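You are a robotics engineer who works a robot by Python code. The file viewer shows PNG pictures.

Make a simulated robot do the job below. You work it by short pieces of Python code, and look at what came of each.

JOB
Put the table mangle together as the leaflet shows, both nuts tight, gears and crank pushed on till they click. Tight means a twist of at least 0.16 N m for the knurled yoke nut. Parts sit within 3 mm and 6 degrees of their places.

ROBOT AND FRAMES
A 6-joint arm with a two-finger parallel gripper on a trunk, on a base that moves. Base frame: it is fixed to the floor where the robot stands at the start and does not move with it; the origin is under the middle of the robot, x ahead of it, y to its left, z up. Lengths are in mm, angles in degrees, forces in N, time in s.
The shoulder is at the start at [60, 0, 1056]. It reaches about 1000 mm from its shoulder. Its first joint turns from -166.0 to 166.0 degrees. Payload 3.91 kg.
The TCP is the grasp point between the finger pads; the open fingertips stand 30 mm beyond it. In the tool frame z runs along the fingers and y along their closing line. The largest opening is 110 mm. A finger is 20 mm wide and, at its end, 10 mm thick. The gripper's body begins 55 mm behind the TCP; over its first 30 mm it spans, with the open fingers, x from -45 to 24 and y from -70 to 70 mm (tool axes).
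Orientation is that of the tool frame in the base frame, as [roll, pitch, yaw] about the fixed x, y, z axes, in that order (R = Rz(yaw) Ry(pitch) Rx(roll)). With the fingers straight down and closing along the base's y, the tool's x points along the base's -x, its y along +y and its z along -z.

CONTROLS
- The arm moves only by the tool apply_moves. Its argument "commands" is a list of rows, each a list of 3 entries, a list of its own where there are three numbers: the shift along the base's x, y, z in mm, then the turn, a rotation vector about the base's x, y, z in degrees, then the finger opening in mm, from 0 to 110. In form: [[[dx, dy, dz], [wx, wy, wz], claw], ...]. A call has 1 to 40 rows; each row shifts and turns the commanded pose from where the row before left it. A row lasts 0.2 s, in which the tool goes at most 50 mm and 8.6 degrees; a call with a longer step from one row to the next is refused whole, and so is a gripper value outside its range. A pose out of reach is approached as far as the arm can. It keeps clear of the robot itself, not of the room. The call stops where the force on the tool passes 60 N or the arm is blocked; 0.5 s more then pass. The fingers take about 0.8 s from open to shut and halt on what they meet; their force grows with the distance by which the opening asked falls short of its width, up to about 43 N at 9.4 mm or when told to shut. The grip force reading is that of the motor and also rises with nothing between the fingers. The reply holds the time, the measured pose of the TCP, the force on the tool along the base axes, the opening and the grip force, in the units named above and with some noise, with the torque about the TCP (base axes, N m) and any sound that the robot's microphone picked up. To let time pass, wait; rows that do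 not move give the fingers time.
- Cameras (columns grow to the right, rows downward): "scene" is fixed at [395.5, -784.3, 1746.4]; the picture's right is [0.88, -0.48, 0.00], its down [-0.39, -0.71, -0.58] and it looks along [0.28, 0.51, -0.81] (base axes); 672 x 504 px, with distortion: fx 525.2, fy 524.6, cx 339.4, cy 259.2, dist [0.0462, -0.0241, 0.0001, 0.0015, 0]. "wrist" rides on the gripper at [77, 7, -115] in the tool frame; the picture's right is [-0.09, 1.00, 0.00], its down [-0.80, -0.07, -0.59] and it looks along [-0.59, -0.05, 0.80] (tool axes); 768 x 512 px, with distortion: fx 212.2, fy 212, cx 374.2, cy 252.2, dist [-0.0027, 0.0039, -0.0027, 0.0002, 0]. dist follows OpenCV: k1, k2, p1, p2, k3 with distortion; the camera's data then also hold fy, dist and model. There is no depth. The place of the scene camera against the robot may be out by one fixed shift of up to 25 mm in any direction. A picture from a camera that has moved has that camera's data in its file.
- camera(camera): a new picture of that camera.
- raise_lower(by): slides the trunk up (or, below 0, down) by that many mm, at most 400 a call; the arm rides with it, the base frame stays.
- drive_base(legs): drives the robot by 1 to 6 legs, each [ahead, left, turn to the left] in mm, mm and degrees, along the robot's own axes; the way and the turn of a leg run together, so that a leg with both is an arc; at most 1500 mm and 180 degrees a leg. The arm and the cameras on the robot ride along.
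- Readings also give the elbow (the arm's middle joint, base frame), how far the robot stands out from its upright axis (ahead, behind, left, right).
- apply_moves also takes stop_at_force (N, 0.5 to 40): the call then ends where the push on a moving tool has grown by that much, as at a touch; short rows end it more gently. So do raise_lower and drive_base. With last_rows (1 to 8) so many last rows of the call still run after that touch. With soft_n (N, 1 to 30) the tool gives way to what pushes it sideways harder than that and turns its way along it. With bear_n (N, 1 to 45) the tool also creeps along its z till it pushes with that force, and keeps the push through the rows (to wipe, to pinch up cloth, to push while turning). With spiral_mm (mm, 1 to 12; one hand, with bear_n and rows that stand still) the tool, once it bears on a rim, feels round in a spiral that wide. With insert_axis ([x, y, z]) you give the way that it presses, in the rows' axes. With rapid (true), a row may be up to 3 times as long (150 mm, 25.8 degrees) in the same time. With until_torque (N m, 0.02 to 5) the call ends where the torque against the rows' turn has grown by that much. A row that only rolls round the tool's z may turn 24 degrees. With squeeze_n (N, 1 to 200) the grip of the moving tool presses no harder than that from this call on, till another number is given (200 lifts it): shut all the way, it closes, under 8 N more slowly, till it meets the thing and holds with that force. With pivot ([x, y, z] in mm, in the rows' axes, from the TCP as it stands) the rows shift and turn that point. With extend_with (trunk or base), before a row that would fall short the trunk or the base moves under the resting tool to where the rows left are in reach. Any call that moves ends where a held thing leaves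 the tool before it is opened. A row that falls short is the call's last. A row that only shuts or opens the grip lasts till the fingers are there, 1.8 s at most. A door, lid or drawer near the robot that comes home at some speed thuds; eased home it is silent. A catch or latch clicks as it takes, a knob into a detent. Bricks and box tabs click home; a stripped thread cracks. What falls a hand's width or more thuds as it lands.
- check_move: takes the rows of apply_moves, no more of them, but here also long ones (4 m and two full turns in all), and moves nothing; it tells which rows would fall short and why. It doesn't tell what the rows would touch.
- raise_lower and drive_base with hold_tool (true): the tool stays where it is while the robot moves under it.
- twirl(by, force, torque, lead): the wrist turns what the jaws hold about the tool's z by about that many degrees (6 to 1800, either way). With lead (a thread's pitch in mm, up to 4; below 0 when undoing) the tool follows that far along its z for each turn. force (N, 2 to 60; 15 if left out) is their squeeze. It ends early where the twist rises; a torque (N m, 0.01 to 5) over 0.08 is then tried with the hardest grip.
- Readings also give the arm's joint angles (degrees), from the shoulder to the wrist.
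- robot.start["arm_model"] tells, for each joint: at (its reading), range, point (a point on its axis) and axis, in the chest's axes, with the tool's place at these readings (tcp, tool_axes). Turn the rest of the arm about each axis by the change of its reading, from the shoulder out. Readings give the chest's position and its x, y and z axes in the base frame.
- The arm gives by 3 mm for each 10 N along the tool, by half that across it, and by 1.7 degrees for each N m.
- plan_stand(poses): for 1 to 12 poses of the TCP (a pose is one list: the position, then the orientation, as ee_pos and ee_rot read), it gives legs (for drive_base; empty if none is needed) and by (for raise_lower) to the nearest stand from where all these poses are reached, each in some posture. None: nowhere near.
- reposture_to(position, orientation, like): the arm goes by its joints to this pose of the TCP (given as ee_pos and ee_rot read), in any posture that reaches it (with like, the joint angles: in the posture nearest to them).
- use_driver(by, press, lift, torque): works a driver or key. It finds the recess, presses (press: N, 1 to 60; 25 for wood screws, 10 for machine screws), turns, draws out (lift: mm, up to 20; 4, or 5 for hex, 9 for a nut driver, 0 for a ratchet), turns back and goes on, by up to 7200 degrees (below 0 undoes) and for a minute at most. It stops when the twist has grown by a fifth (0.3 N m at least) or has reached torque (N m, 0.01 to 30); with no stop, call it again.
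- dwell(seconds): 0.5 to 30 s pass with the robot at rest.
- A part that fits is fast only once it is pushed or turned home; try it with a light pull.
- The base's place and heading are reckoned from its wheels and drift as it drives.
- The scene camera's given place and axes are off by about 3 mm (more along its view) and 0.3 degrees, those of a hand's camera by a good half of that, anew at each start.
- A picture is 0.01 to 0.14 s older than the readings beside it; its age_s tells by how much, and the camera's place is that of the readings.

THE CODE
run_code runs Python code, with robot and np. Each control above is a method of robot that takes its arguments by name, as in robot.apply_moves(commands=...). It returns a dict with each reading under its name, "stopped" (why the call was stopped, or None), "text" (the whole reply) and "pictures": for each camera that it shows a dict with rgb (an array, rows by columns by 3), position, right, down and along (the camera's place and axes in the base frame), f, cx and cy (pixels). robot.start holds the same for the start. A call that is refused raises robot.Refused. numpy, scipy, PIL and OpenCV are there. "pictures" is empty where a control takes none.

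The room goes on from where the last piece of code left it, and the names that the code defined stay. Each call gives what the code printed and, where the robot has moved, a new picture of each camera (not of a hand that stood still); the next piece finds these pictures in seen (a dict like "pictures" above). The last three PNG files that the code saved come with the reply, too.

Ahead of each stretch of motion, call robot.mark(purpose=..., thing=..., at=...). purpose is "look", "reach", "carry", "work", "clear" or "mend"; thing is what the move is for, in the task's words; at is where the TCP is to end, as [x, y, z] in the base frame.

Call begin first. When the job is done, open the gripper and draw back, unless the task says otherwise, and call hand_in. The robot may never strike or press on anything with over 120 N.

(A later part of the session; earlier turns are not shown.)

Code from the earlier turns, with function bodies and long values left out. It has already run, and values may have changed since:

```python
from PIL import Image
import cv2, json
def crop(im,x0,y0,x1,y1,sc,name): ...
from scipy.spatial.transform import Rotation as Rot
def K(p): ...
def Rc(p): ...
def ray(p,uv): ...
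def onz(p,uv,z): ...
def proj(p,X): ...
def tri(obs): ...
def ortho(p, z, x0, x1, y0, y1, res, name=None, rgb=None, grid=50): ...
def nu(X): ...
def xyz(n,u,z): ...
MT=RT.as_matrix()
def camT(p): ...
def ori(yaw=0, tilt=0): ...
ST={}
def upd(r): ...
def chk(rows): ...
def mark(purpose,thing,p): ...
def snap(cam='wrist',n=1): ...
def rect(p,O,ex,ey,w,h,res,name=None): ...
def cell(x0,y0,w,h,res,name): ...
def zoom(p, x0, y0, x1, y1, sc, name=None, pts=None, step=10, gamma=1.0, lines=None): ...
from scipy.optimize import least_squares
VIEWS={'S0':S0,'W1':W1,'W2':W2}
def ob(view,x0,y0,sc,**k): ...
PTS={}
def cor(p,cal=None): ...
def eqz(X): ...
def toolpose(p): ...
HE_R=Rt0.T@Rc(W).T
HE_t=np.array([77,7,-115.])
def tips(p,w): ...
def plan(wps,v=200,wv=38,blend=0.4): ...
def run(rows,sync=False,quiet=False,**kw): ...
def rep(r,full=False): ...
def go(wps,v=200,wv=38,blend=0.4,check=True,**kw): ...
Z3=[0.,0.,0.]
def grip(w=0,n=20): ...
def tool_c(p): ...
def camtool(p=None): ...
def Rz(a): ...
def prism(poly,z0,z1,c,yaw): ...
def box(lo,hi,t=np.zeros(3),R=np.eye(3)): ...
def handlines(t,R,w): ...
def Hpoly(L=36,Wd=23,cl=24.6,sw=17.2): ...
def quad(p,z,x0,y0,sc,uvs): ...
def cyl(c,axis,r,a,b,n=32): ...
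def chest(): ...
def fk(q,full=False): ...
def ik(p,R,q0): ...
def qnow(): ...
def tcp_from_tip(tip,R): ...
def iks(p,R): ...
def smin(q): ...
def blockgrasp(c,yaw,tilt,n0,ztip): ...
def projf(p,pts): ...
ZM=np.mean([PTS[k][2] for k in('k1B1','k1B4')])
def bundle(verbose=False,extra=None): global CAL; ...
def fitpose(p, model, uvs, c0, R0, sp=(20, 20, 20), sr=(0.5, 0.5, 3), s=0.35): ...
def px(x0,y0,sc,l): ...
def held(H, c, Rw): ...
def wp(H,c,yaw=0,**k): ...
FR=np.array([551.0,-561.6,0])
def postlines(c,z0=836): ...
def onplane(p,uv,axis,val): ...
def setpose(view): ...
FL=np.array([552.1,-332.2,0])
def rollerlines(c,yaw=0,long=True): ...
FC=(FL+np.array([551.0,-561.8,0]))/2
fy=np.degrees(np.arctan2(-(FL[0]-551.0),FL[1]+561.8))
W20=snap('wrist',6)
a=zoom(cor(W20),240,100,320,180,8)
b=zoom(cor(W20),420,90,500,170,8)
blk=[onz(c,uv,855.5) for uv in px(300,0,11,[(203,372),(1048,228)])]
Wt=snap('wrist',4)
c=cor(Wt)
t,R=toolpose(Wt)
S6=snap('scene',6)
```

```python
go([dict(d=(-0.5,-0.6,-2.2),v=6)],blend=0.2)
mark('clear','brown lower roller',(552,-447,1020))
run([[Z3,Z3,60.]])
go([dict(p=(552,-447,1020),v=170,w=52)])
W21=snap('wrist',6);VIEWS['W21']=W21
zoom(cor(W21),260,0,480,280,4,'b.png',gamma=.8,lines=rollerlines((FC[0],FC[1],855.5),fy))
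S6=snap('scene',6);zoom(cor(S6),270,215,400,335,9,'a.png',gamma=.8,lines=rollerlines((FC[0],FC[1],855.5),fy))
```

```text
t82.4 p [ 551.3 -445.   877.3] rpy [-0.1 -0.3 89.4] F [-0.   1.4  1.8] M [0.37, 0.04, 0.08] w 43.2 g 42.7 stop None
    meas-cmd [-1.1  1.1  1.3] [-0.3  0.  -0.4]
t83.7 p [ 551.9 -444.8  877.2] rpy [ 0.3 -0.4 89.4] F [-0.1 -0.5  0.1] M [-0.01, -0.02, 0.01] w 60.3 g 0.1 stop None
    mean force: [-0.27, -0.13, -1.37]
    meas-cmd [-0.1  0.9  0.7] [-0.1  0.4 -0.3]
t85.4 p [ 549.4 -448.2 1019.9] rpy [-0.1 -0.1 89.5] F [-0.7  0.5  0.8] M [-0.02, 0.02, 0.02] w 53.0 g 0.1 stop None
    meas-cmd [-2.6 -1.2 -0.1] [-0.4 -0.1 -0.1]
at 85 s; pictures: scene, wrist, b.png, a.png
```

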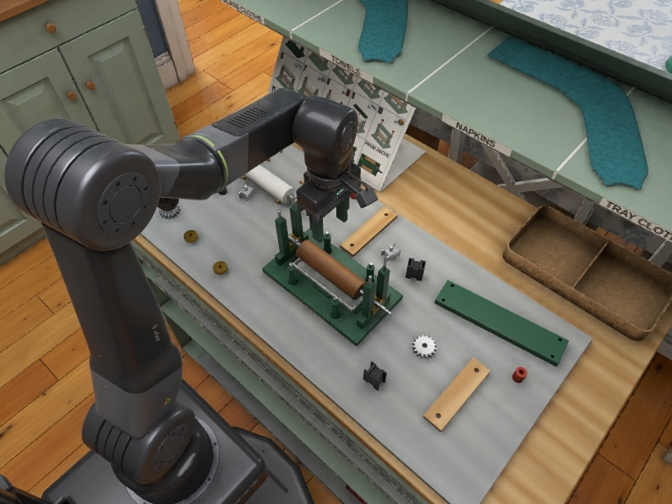

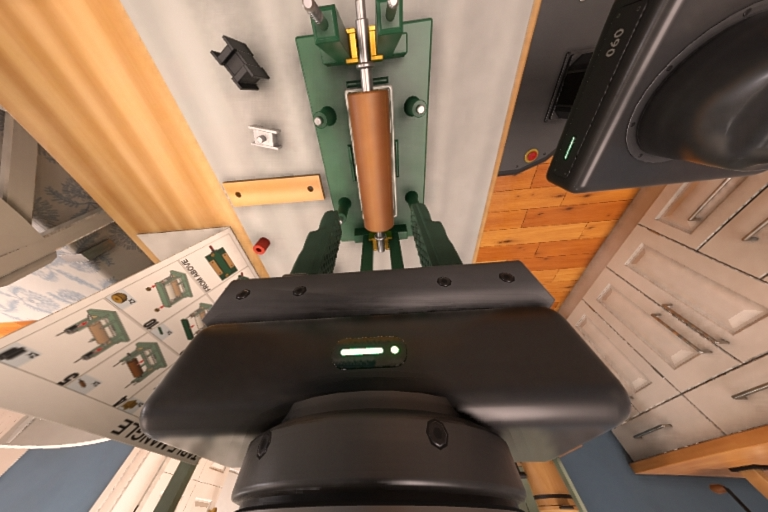

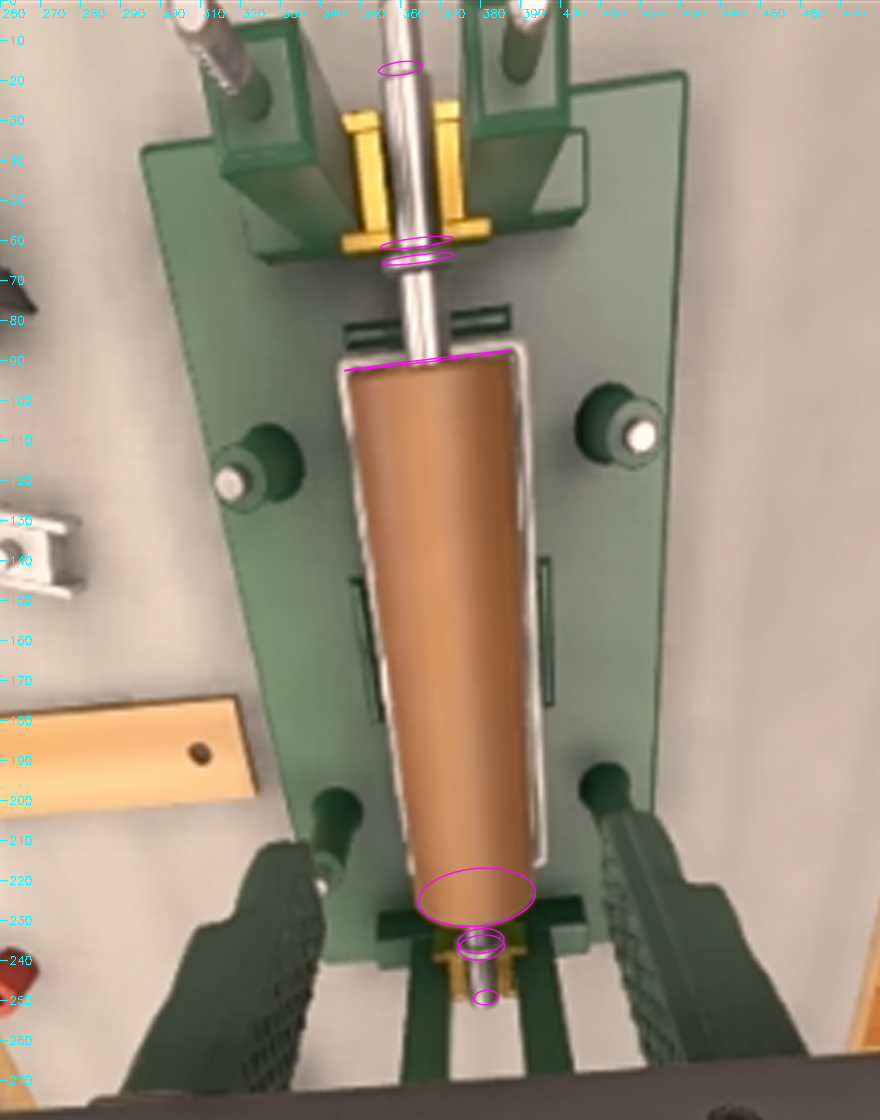

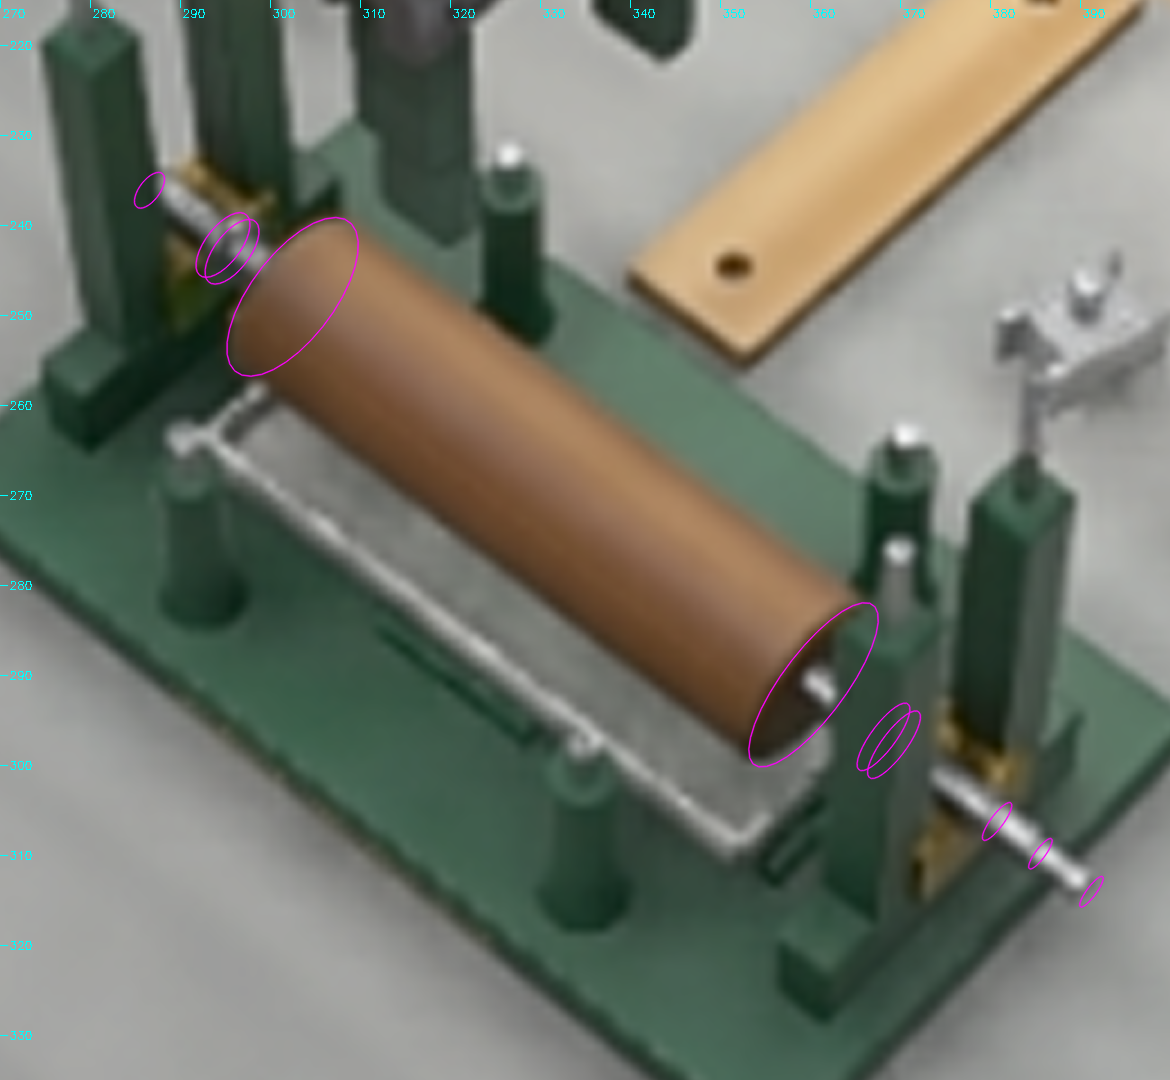

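```python
ob('W21',260,0,4,pegFR=(642,436),pegBR=(229,483),b1F=(200,753),baseFR=(688,70),baseBR=(140,147))
bundle()
W21b=snap('wrist',16);W21['rgb']=W21b['rgb'];S6=snap('scene',16)
c=cor(W21)
a=zoom(c,355,210,405,260,16,gamma=.6);b=zoom(c,355,210,405,260,16,gamma=.6,lines=rollerlines((FC[0],FC[1]+1,855.5),fy)+prism(Hpoly(),835.5,855.5,FL,fy))
Image.fromarray(np.hstack([a,b])).save('a.png')
a=zoom(cor(S6),280,225,320,265,18,gamma=.7);b=zoom(cor(S6),280,225,320,265,18,gamma=.7,lines=rollerlines((FC[0],FC[1]+1,855.5),fy)+prism(Hpoly(),835.5,855.5,FL,fy))
Image.fromarray(np.hstack([a,b])).save('b.png')
# silhouette of the brown body in the scene picture -> height along the roller
def sil(p,mask,cn,us,zs,r=22,side=1):
    out=[]
    for u in us:
        C=np.array([cn(u),u,855.5]);v=C-p['position'];v[1]=0;v/=np.linalg.norm(v);e=np.array([-v[2],0,v[0]])
        s=np.arange(-32,32,.1);uv=projf(p,C+s[:,None]*e)
        m=cv2.remap(mask,uv[:,0].reshape(1,-1).astype('f4'),uv[:,1].reshape(1,-1).astype('f4'),cv2.INTER_LINEAR)[0]
        th=(np.median(m[250:390])*.5);ok=np.where(m>th)[0]
        out.append((u,s[ok[0]],s[ok[-1]],(s[ok[0]]+s[ok[-1]])/2))
    return np.array(out),e
f=S6['rgb'].astype('f4');mask=np.clip((f[...,0]-f[...,1])/(f.sum(2)+30)*10,0,.8).astype('f4')
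print(sil(cor(S6),mask,lambda u:FC[0]+(u-FC[1])*.0048,np.arange(-515,-370,15.),0))
```

```text
CAL [1.41, 10.72, -1.03, -0.36, 0.05, 0.17, -0.69, 1.7, -0.87, -0.17, -0.01, 0.17] last dv [0.07, -0.11, -0.42, 0.01, -0.03, -0.02]
bCol [ 746.2 -232.6  814.9] {'W4': 0.6, 'W15': 0.4, 'W12': 1.2, 'W3': 0.2, 'W17': 0.2}
(array([[-515. ,  -21.4,   21.6,    0.1],
       [-500. ,  -21.4,   21.4,    0. ],
       [-485. ,  -21.4,   21.4,    0. ],
       [-470. ,  -21.4,   21.5,    0.1],
       [-455. ,  -21.1,   21.4,    0.2],
       [-440. ,  -21.4,   21.8,    0.2],
       [-425. ,  -21.3,   22.5,    0.6],
       [-410. ,  -21.2,   23.3,    1.1],
       [-395. ,  -21.1,   22.2,    0.6],
       [-380. ,  -21.5,   22. ,    0.3]]), array([0.9, 0. , 0.4]))
at 85 s; pictures: a.png, b.png
```

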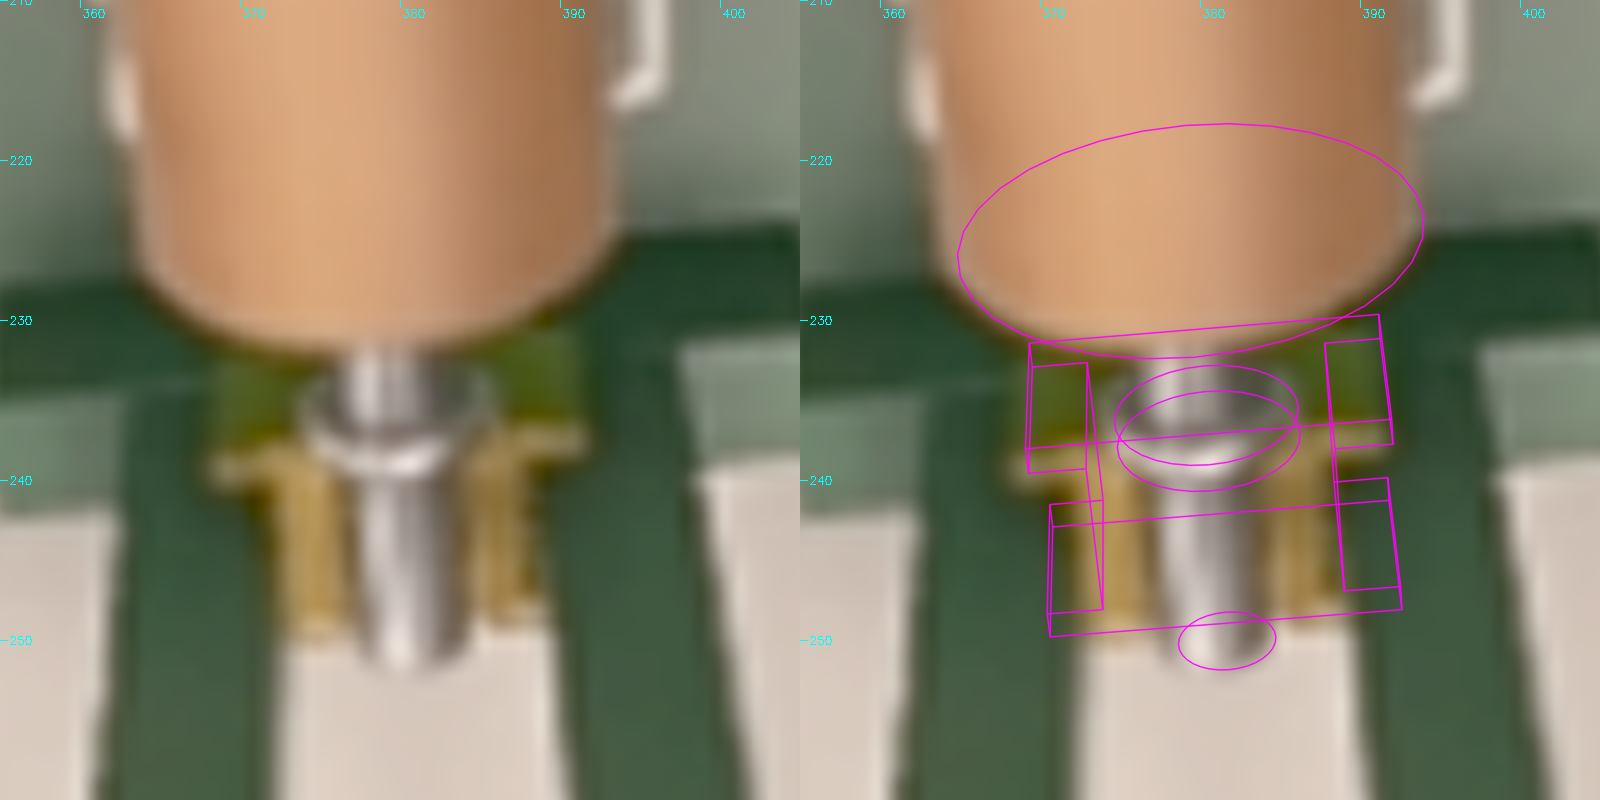

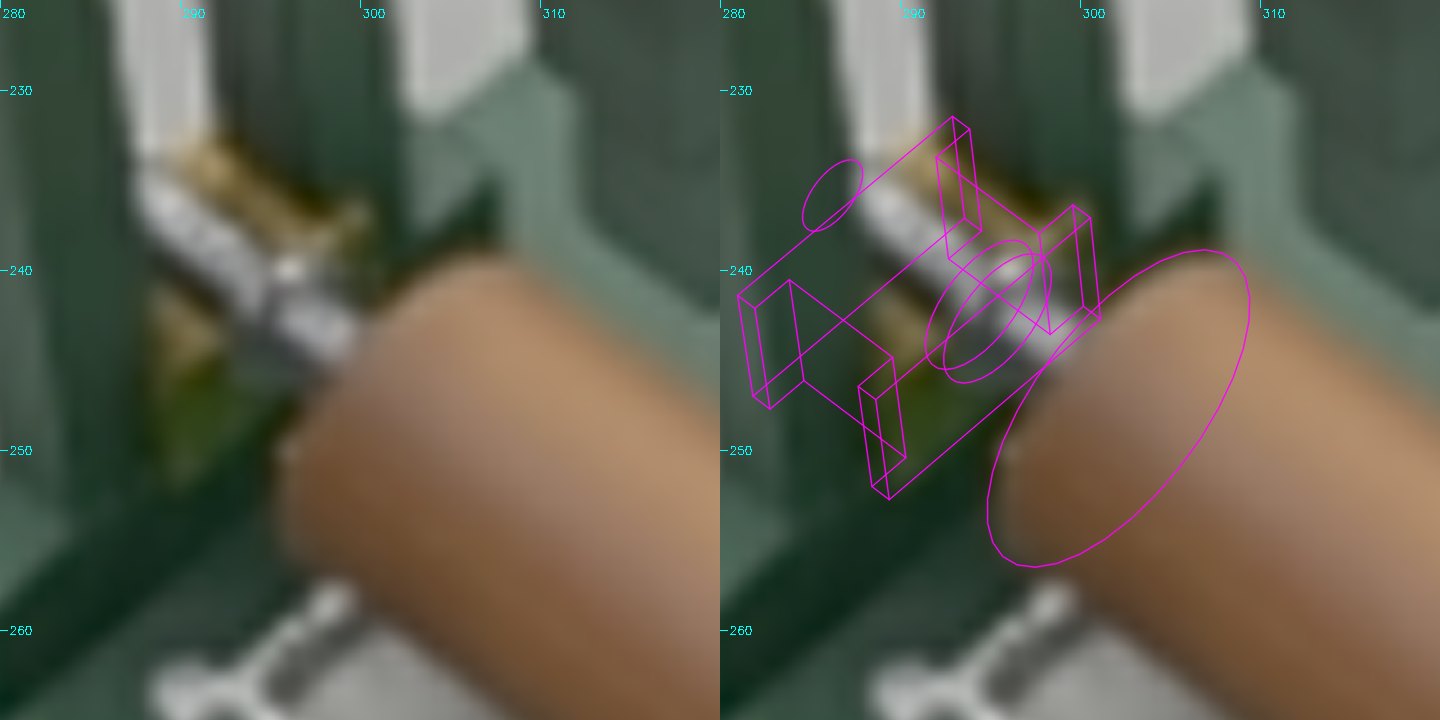

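```python
k1=np.mean([PTS['k1T%d'%i] for i in (1,2,3,4)],0);e=PTS['k1T4']-PTS['k1T1']+PTS['k1T3']-PTS['k1T2'];y1=np.degrees(np.arctan2(e[1],e[0]));print(k1,y1)
g,R1=blockgrasp(k1,y1,19,-7,824.5)
mark('reach','black block',g)
print(g,ik(g,R1,qnow()))
go([dict(p=(620,-480,1015),R=ori(100,6)),dict(p=(670,-560,935),R=ori(112,14),w=48),dict(p=g+[-3,0,35],R=R1,w=46,v=130)])
W22=snap('wrist',6);VIEWS['W22']=W22
a=zoom(cor(W22),335,130,415,235,9,gamma=.5,lines=prism(Hpoly(),ZM,ZM+44.3,k1,y1))
b=zoom(cor(W22),335,130,415,235,9,gamma=.5)
Image.fromarray(np.hstack([a,b])).save('b.png');print(toolpose(W22)[0])
```

```text
[ 690.7 -563.   836.3] 116.72122107650372
[ 698.3 -578.   852.9] [   9.1   56.4    0.    53.8   15.4   81.5 -129.7]
t88.0 p [ 694.8 -579.8  884.7] rpy [  0.1 -18.6 116.8] F [ 0.4  0.1 -0.7] M [-0.04, 0.0, 0.0] w 46.5 g 0.1 stop None
    meas-cmd [-0.4 -1.8 -3.2] [-0.4 -0.1  0.1]
[ 696.  -579.1  886.7]
at 88 s; pictures: scene, wrist, b.png
```

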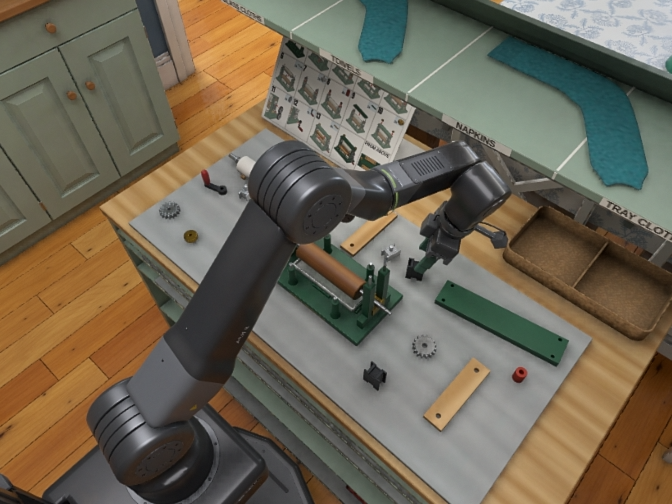

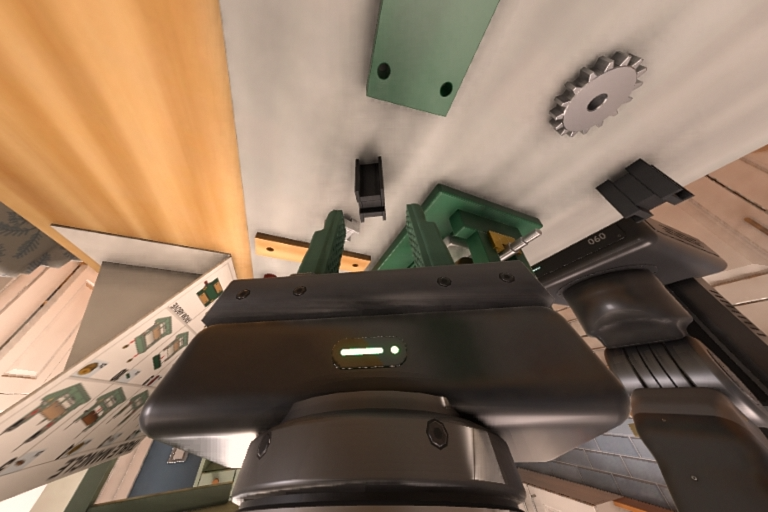

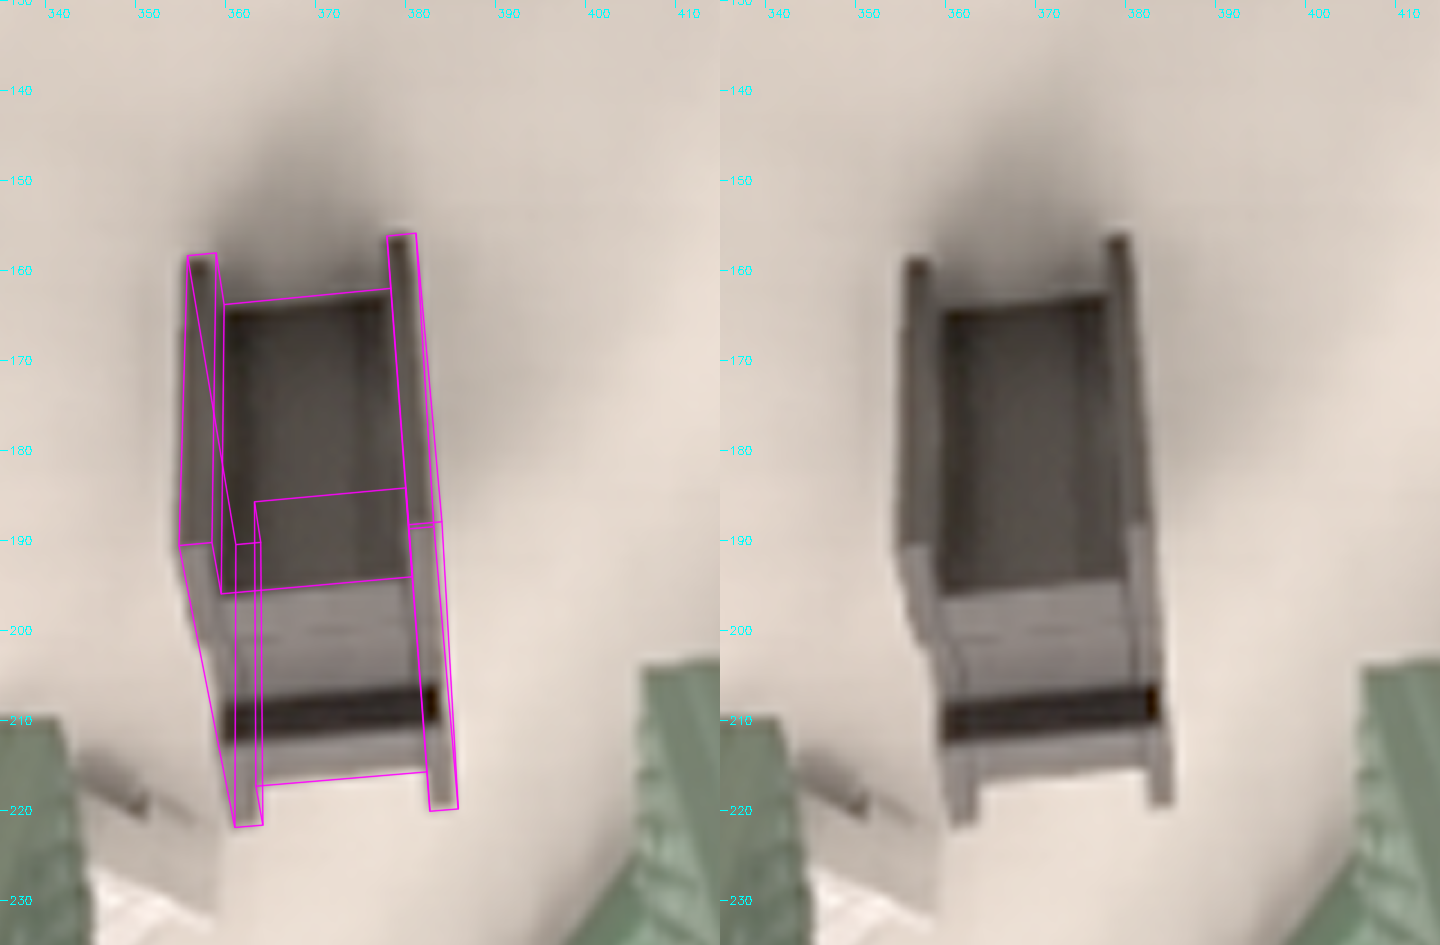

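```python
def boxpts(lo,hi,st=7):
    ax=[np.linspace(a,b,max(2,int(np.ceil((b-a)/st))+1)) for a,b in zip(lo,hi)]
    G=np.array(np.meshgrid(*ax)).reshape(3,-1).T
    m=np.zeros(len(G),bool)
    for i in range(3): m|=(G[:,i]==lo[i])|(G[:,i]==hi[i])
    return G[m]
BODY=np.vstack([boxpts((-24,-62,-100),(24,62,-55)),boxpts((-45,-20,-96),(-24,20,-55)),boxpts((-36,-36,-170),(36,36,-100),12)])
CAMP=HE_t+boxpts((-12,-12,-24),(12,12,0))@HE_R.T
def fingerpts(w):
    a=np.vstack([boxpts((-10,w/2,8),(10,w/2+10,30),5),boxpts((-10,w/2,-55),(10,w/2+18,8),6)]);return np.vstack([a,a*[1,-1,1]])
OBST={'shelf':((750,-1200,1148),(1100,300,1175)),'table':((355,-1000,700),(1100,150,793)),'base':((477,-581,793),(626,-312,809))}
for nm,c in (('R',FR),('L',FL)):
    OBST['postF'+nm]=((c[0]-29,c[1]-8,809),(c[0]-13,c[1]+8,942));OBST['postB'+nm]=((c[0]+13,c[1]-8,809),(c[0]+29,c[1]+8,942))
    OBST['pin'+nm]=((c[0]-24,c[1]-3,942),(c[0]-18,c[1]+3,967.5));OBST['stud'+nm]=((c[0]+18,c[1]-3,942),(c[0]+24,c[1]+3,982))
    OBST['sill'+nm]=((c[0]-45,c[1]-8,809),(c[0]+45,c[1]+8,836))
for k in ('pegFR','pegFL','pegBR','pegBL'): c=PTS[k];OBST[k]=((c[0]-8,c[1]-8,809),(c[0]+8,c[1]+8,874))
OBST['rollers']=((529.5,-528,833),(573.5,-366,877.5));OBST['axles']=((545.5,-605,849.5),(557.5,-319,861.5))
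def dbox(P,b):
    lo,hi=np.array(b[0]),np.array(b[1]);d=np.maximum(lo-P,P-hi)
    return np.linalg.norm(np.maximum(d,0),axis=1)+np.minimum(d.max(1),0)
def clear(wps,heldpts=None,lim=15,**k):
    rows=plan(wps,**k);p=ST['cp'].copy();R=ST['cR'];q=qnow();best={};qs=[]
    for i,(a,b,w) in enumerate(rows):
        for s in range(2):
            p=p+MT.T@np.array(a)/2;R=Rot.from_rotvec(MT.T@np.array(b)/2,degrees=True)*R;M=R.as_matrix()
            ww=w if w>0 else ST['w']
            parts={'body':(p+BODY@M.T,0),'cam':(p+CAMP@M.T,0),'fing':(p+fingerpts(ww)@M.T,0)}
            if heldpts is not None: parts['held']=(p+heldpts@M.T,0)
            if s==1:
                q=ik(p,R,q);qs.append(q);_,_,pts,axs=fk(q,True);e=pts[4]+65*axs[4]
                parts['wrist']=(np.array([pts[4]+axs[4]*x for x in(-10,20,65)]),46)
                parts['fore']=(np.array([e+(pts[2]-e)*x for x in np.linspace(0,1,9)]),50)
            for pn,(P,r) in parts.items():
                for on,bx in OBST.items():
                    d=dbox(P,bx).min()-r
                    if d<best.get((pn,on),(1e9,))[0]: best[(pn,on)]=(d,i)
    print(len(rows),'rows;',{'%s-%s'%k:(round(v[0],1),v[1]) for k,v in best.items() if v[0]<lim})
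    qs=np.array(qs);print('q min',qs.min(0).round(),'max',qs.max(0).round(),'smin',round(min(smin(x) for x in qs),2))
def heldbox(H,lo,hi): return H[0]+boxpts(lo,hi,5)@H[1].T
go([dict(p=g+[0,0,1.0],v=60,w=42)],blend=0.3)
grip(0,35)
W23=snap('wrist',6);VIEWS['W23']=W23
a=zoom(cor(W23),335,150,415,255,9,gamma=.5,lines=prism(Hpoly(),ZM,ZM+44.3,k1,y1))
b=zoom(cor(W23),335,150,415,255,9,gamma=.5)
Image.fromarray(np.hstack([a,b])).save('b.png');t,R=toolpose(W23);print(t)
t=(t+ST['p'])/2
HK=(R.T@(np.array([k1[0],k1[1],ZM])-t)*[1,0,1],R.T@Rz(y1));print(HK[0])
wps=[wp(HK,(688,-563,812),y1,v=80),wp(HK,(650,-565,850),105),wp(HK,(622,-565,935),70),wp(HK,(608,-563,1002),40),wp(HK,FR+[4,0,1002],0,v=120),wp(HK,FR+[0,0,992],0,v=60),wp(HK,FR+[0,0,950],0,v=70)]
clear(wps,heldbox(HK,(-18,-11.5,0),(18,11.5,44)),lim=25,wv=42)
```

```text
t89.4 p [ 697.4 -578.7  853.5] rpy [  0.1 -18.8 116.7] F [-0.   0.2 -0.1] M [-0.01, -0.04, -0.04] w 42.2 g 0.1 stop None
    meas-cmd [-0.8 -0.7 -0.4] [-0.1  0.  -0. ]
t90.6 p [ 697.3 -579.2  853.8] rpy [ -0.2 -18.7 116.8] F [-0.3  0.2 -0.3] M [-0.03, 0.01, 0.01] w 22.6 g 33.6 stop None
    mean force: [-0.11, 0.02, 0.0]
    meas-cmd [-0.7 -0.9  0.1] [-0.  -0.3 -0. ]
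[ 699.  -578.2  854.3]
[ 3.1 -0.  63.2]
22 rows; {'body-studR': (np.float64(22.3), 4), 'fing-postBR': (np.float64(24.2), 7), 'fing-pinR': (np.float64(14.4), 21), 'fing-studR': (np.float64(16.7), 9), 'held-table': (np.float64(1.8), 0), 'held-postFR': (np.float64(8.0), 21), 'held-postBR': (np.float64(8.0), 21), 'held-pinR': (np.float64(-0.0), 21), 'held-studR': (np.float64(0.0), 18), 'wrist-shelf': (np.float64(11.3), 2), 'fore-shelf': (np.float64(7.3), 2)}
q min [   3.   11.    0.   54.    1.   50. -130.] max [12. 56.  0. 98. 19. 82. -4.] smin 0.37
at 91 s; pictures: scene, wrist, b.png
```

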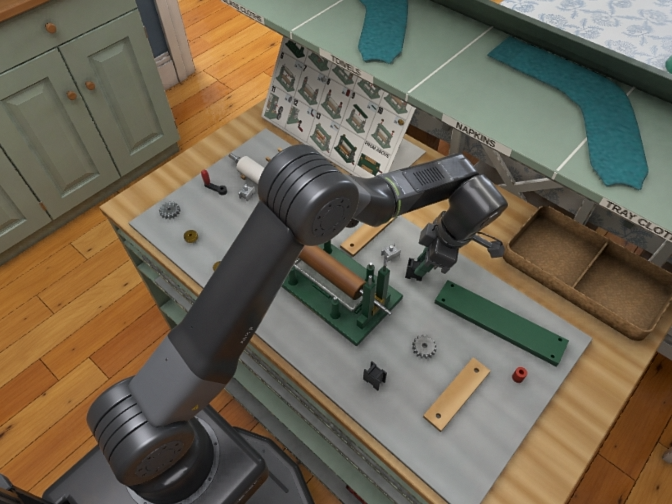

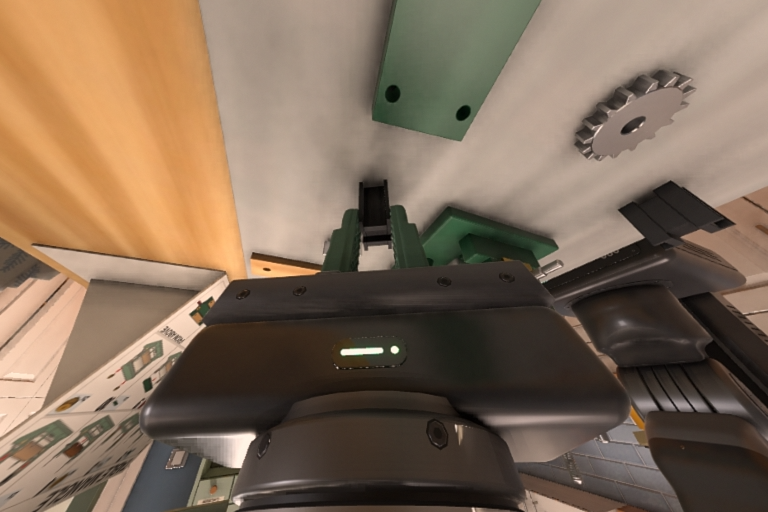

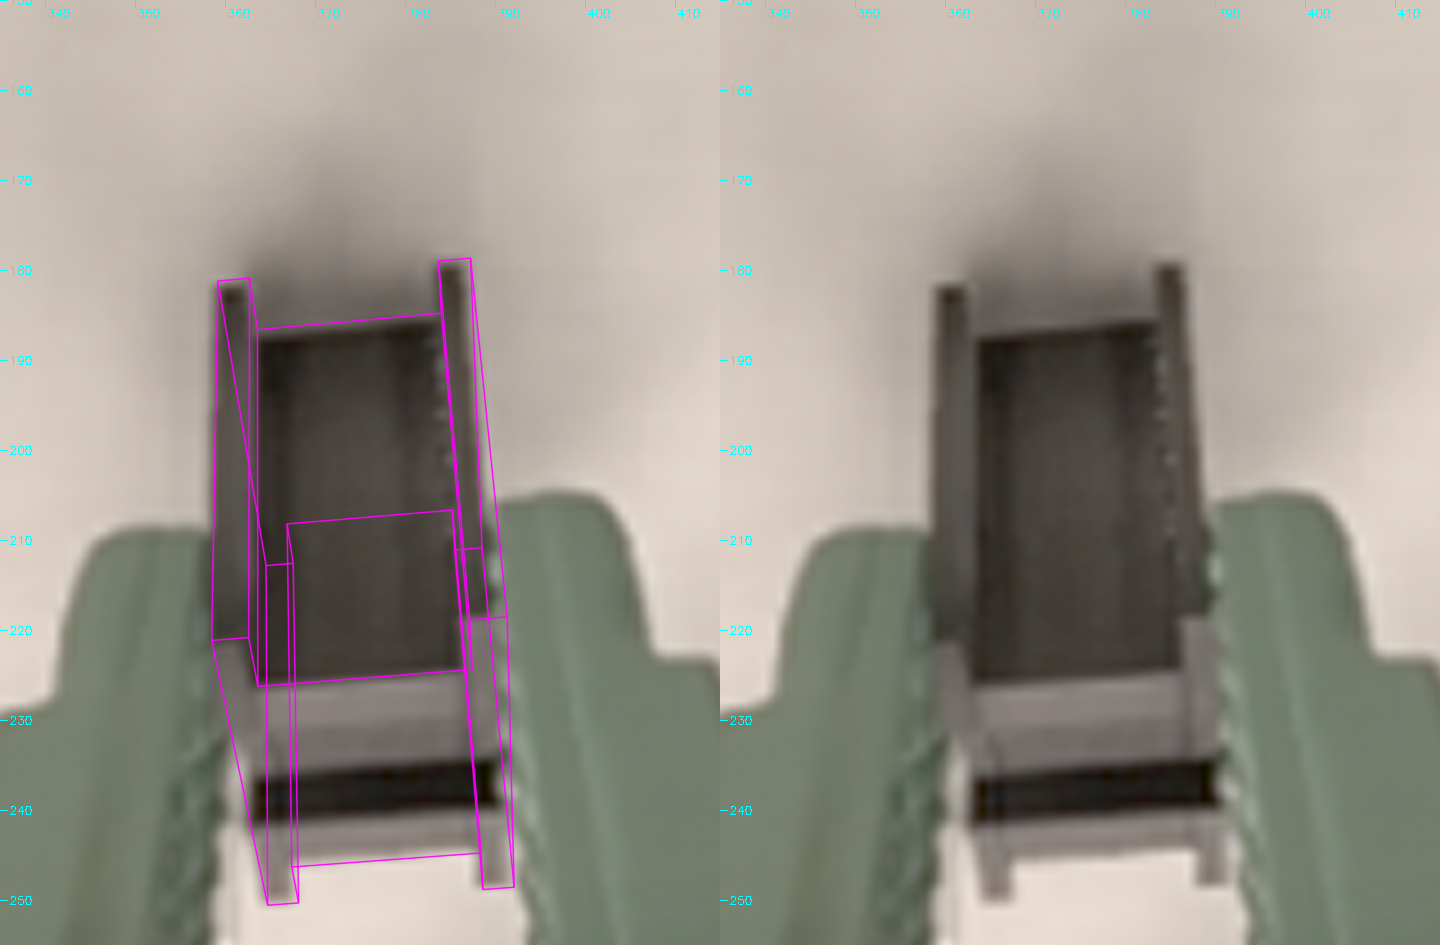

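```python
t,R=toolpose(W23)
modK=[(-18,-11.5,44.3),(-18,11.5,44.3),(18,-11.5,44.3),(18,11.5,44.3),(-18,-11.5,0),(-18,11.5,0)]
cb,Rb=fitpose(cor(W23),modK,px(335,150,9,[(211,645),(494,616),(264,902),(507,886),(216,286),(466,261)]),np.array([k1[0],k1[1],ZM]),Rz(y1),sp=(1,1,.3))
HK=(R.T@(cb-t),R.T@Rb);print(HK[0],Rot.from_matrix(HK[1]).as_euler('xyz',degrees=True))
wps=[wp(HK,(686,-563,808),y1,v=80),wp(HK,(640,-563,826),102),wp(HK,(624,-565,925),68),wp(HK,(610,-563,1002),38),wp(HK,FR+[4,0,1002],0,v=120),wp(HK,FR+[0,0,992],0,v=60),wp(HK,FR+[0,0,950],0,v=70)]
clear(wps,heldbox(HK,(-18,-11.5,0),(18,11.5,44)),lim=25,wv=42)
mark('carry','black block',held(HK,FR+[0,0,855.5],np.eye(3))[0])
go(wps,wv=42)
W24=snap('wrist',6);VIEWS['W24']=W24
a=zoom(cor(W24),330,110,420,270,7,gamma=.55,lines=postlines(FR));b=zoom(cor(W24),330,110,420,270,7,gamma=.55)
Image.fromarray(np.hstack([a,b])).save('a.png')
zoom(cor(W24),200,0,740,280,2.8,'b.png',step=20,pts=[PTS[k] for k in PTS if k[:2] not in('tr','k1')])
print(toolpose(W24)[0])
```

```text
fit d [0.05, 0.58, -0.29, -0.1, 0.17, 0.26] res px [0.7 0.7 0.4 0.3 0.3 0.1]
[ 2.9  0.3 63.8] [-179.6  -18.7  179.8]
21 rows; {'body-postBR': (np.float64(20.9), 3), 'body-studR': (np.float64(10.4), 5), 'fing-postBR': (np.float64(18.6), 6), 'fing-pinR': (np.float64(14.7), 20), 'fing-studR': (np.float64(14.0), 8), 'held-table': (np.float64(1.3), 0), 'held-base': (np.float64(19.7), 3), 'held-postFR': (np.float64(8.0), 20), 'held-postBR': (np.float64(8.0), 20), 'held-pinR': (np.float64(-0.0), 20), 'held-studR': (np.float64(0.0), 17), 'fore-shelf': (np.float64(22.2), 1)}
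q min [   3.   11.    0.   55.    1.   50. -130.] max [12. 56.  0. 98. 20. 81. -3.] smin 0.37
t95.3 p [ 533.7 -560.3 1011.9] rpy [ -0.2 -18.6   0. ] F [ 0.5 -0.2 -1.4] M [0.0, 0.01, -0.02] w 22.5 g 33.2 stop None
    meas-cmd [0.4 1.3 0.5] [0.1 0.1 0.2]
[ 534.6 -560.1 1010.4]
at 95 s; pictures: scene, wrist, a.png, b.png
```

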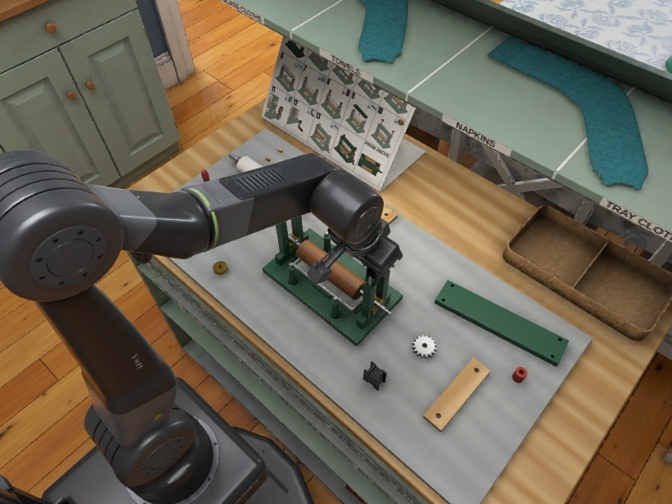

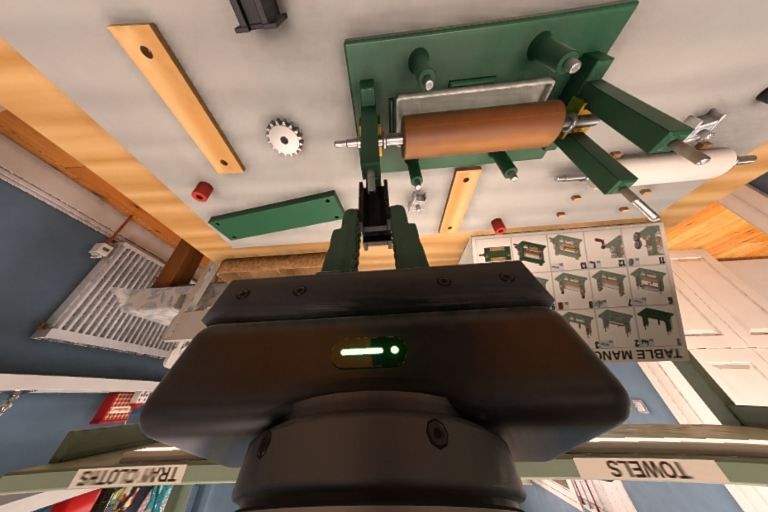

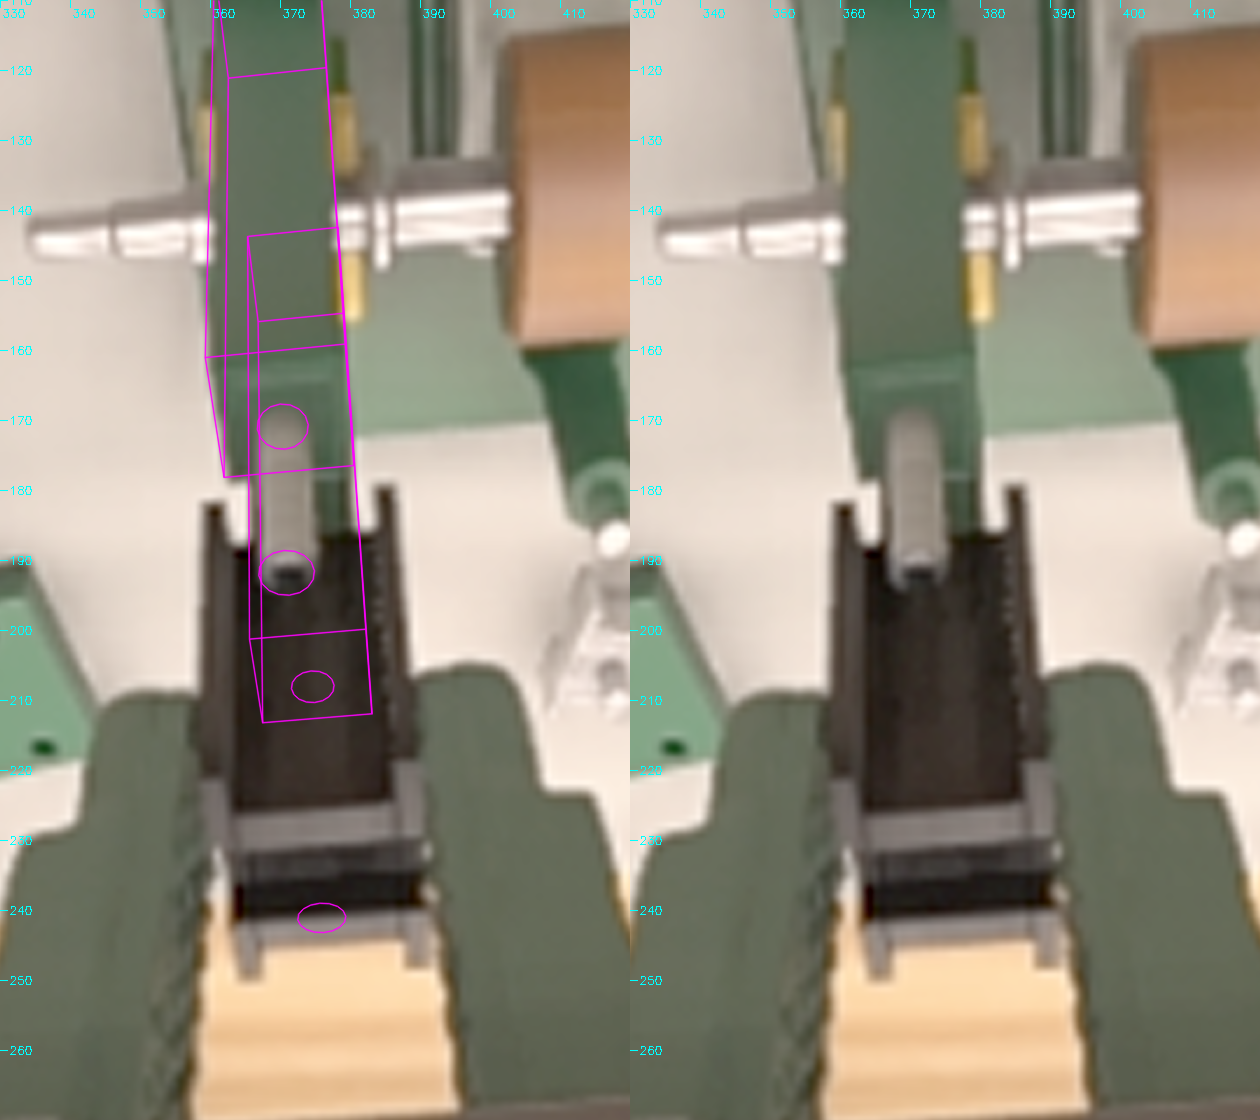

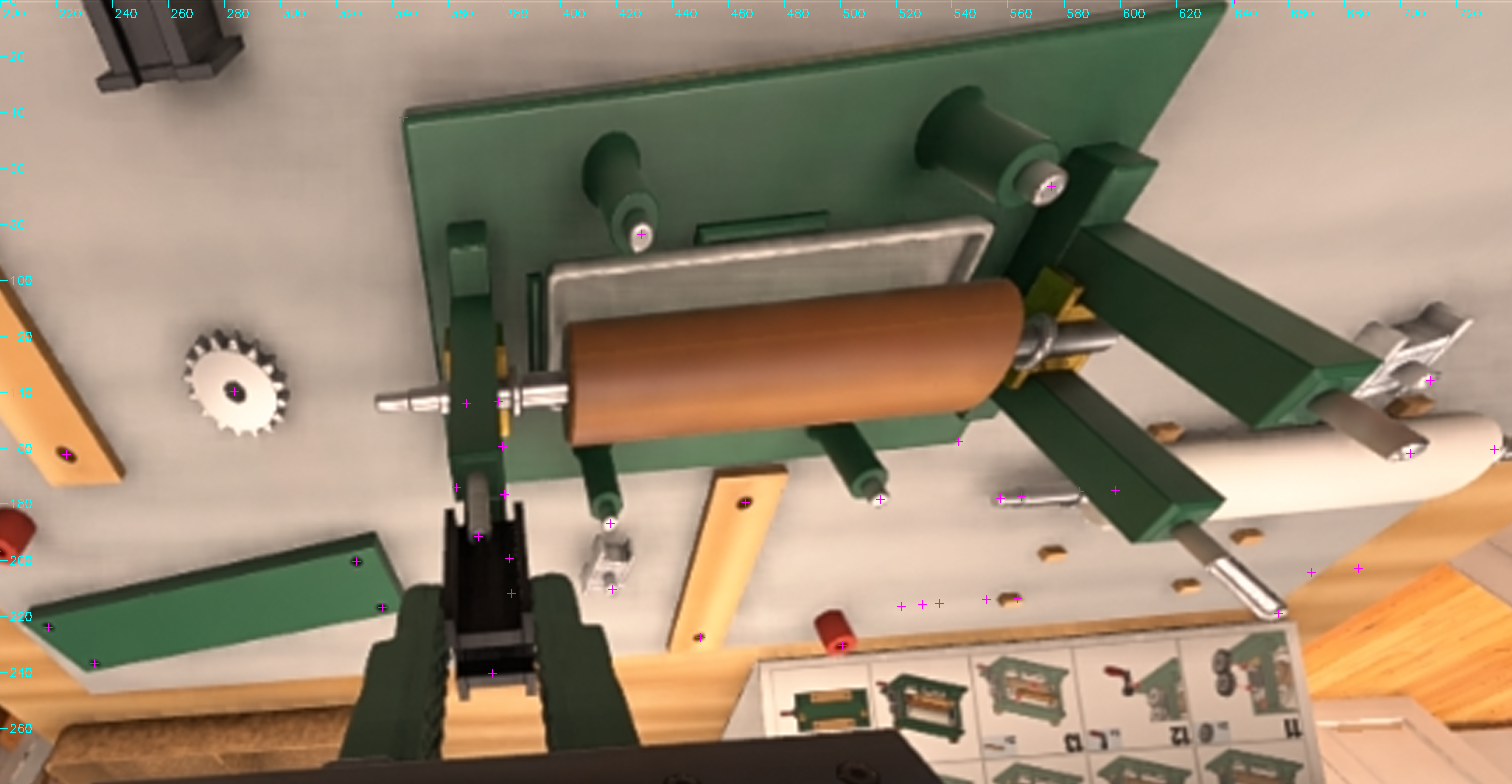

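```python
def locate(view,obs,s=0.35):
    # fit only this view's pose error against known points
    names=list(obs);X=np.array([PTS[n] if isinstance(n,str) else n for n in names]);uv=np.array([obs[n] for n in names])
    def f(x):
        p=dict(view);p['dv']=x;return np.r_[((projf(cor(p),X)-uv)/s).ravel(),x/[.7,.7,.7,.12,.12,.12]]
    r=least_squares(f,np.zeros(6),loss='soft_l1',f_scale=2);view['dv']=r.x
    print('dv',np.round(r.x,2).tolist(),'res',np.round(np.linalg.norm(r.fun[:2*len(X)].reshape(-1,2),axis=1)*s,1))
def O(x0,y0,sc,**k): return {n:(x0+a/sc,y0+b/sc) for n,(a,b) in k.items()}
locate(W24,{**O(330,110,7,pinFR=(288,574),pF_fi=(346,349)),**O(200,0,2.8,pegFR=(641,237),pegFL=(1048,188),pegBL=(879,499),pegBR=(609,524),gear2=(234,392),b2B=(65,455),b1F=(744,503),pinFL=(1408,452))})
t,R=tool_c(W24);cb=t+R@HK[0];print(cb,Rot.from_matrix(R@HK[1]).as_euler('xyz',degrees=True))
FR=np.array([551.0,-561.8,0])
d=(FR-cb)*[1,1,0];print(d)
mark('work','black block',t+d-[0,0,cb[2]-855.5])
r=go([dict(d=(d[0],d[1],-3),v=12),dict(d=(0,0,-13),v=15),dict(d=(0,0,-(cb[2]-16-854.5)),v=25)],blend=0.2,stop_at_force=6)
```

```text
dv [-0.15, -0.36, 0.08, 0.09, 0.06, 0.12] res [0.2 0.2 0.4 0.4 0.1 0.4 0.2 0.3 0.2 0.5]
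[ 552.  -560.2  948.9] [0.2 0.1 0.1]
[-1.  -1.6 -0. ]
t97.1 p [ 531.8 -561.2 1002.4] rpy [  0.1 -18.7   0. ] F [-0.3  2.   0.6] M [0.11, -0.01, 0.0] w 22.5 g 33.0 stop stopped in row 7: the force on the tool changed by as much as was asked; the commanded pose now lies on the row's line, as far along as the tool got
    stopped in row 7: the force on the tool changed by as much as was asked; the commanded pose now lies on the row's line, as far along as the tool got
    meas-cmd [-0.7  1.6 85.2] [ 0.3 -0.1  0.2]
at 97 s; pictures: scene, wrist
```

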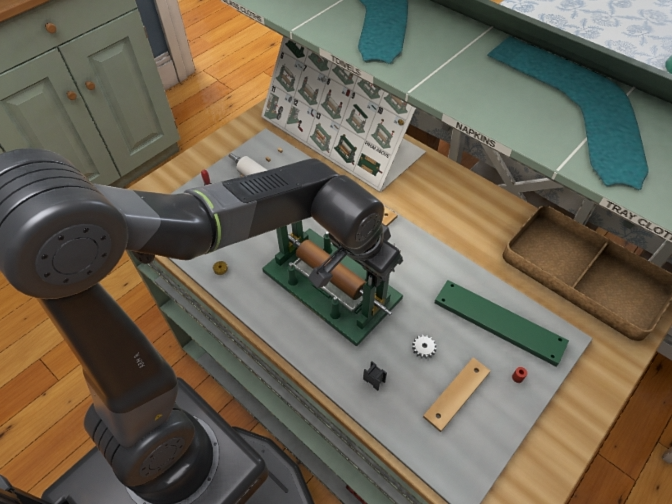

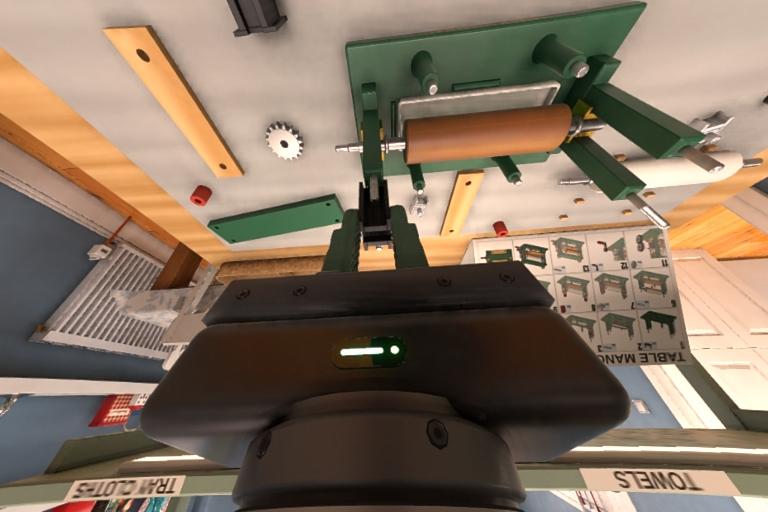

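```python
W25=snap('wrist',8)
a=zoom(cor(W25),345,150,405,260,10,gamma=.5,lines=postlines(FR));b=zoom(cor(W25),345,150,405,260,10,gamma=.5)
Image.fromarray(np.hstack([a,b])).save('a.png');t,R=toolpose(W25);print(t,t+R@HK[0])
```

```text
[ 532.7 -562.6 1002.2] [ 550.5 -562.3  940.8]
at 97 s; pictures: a.png
```

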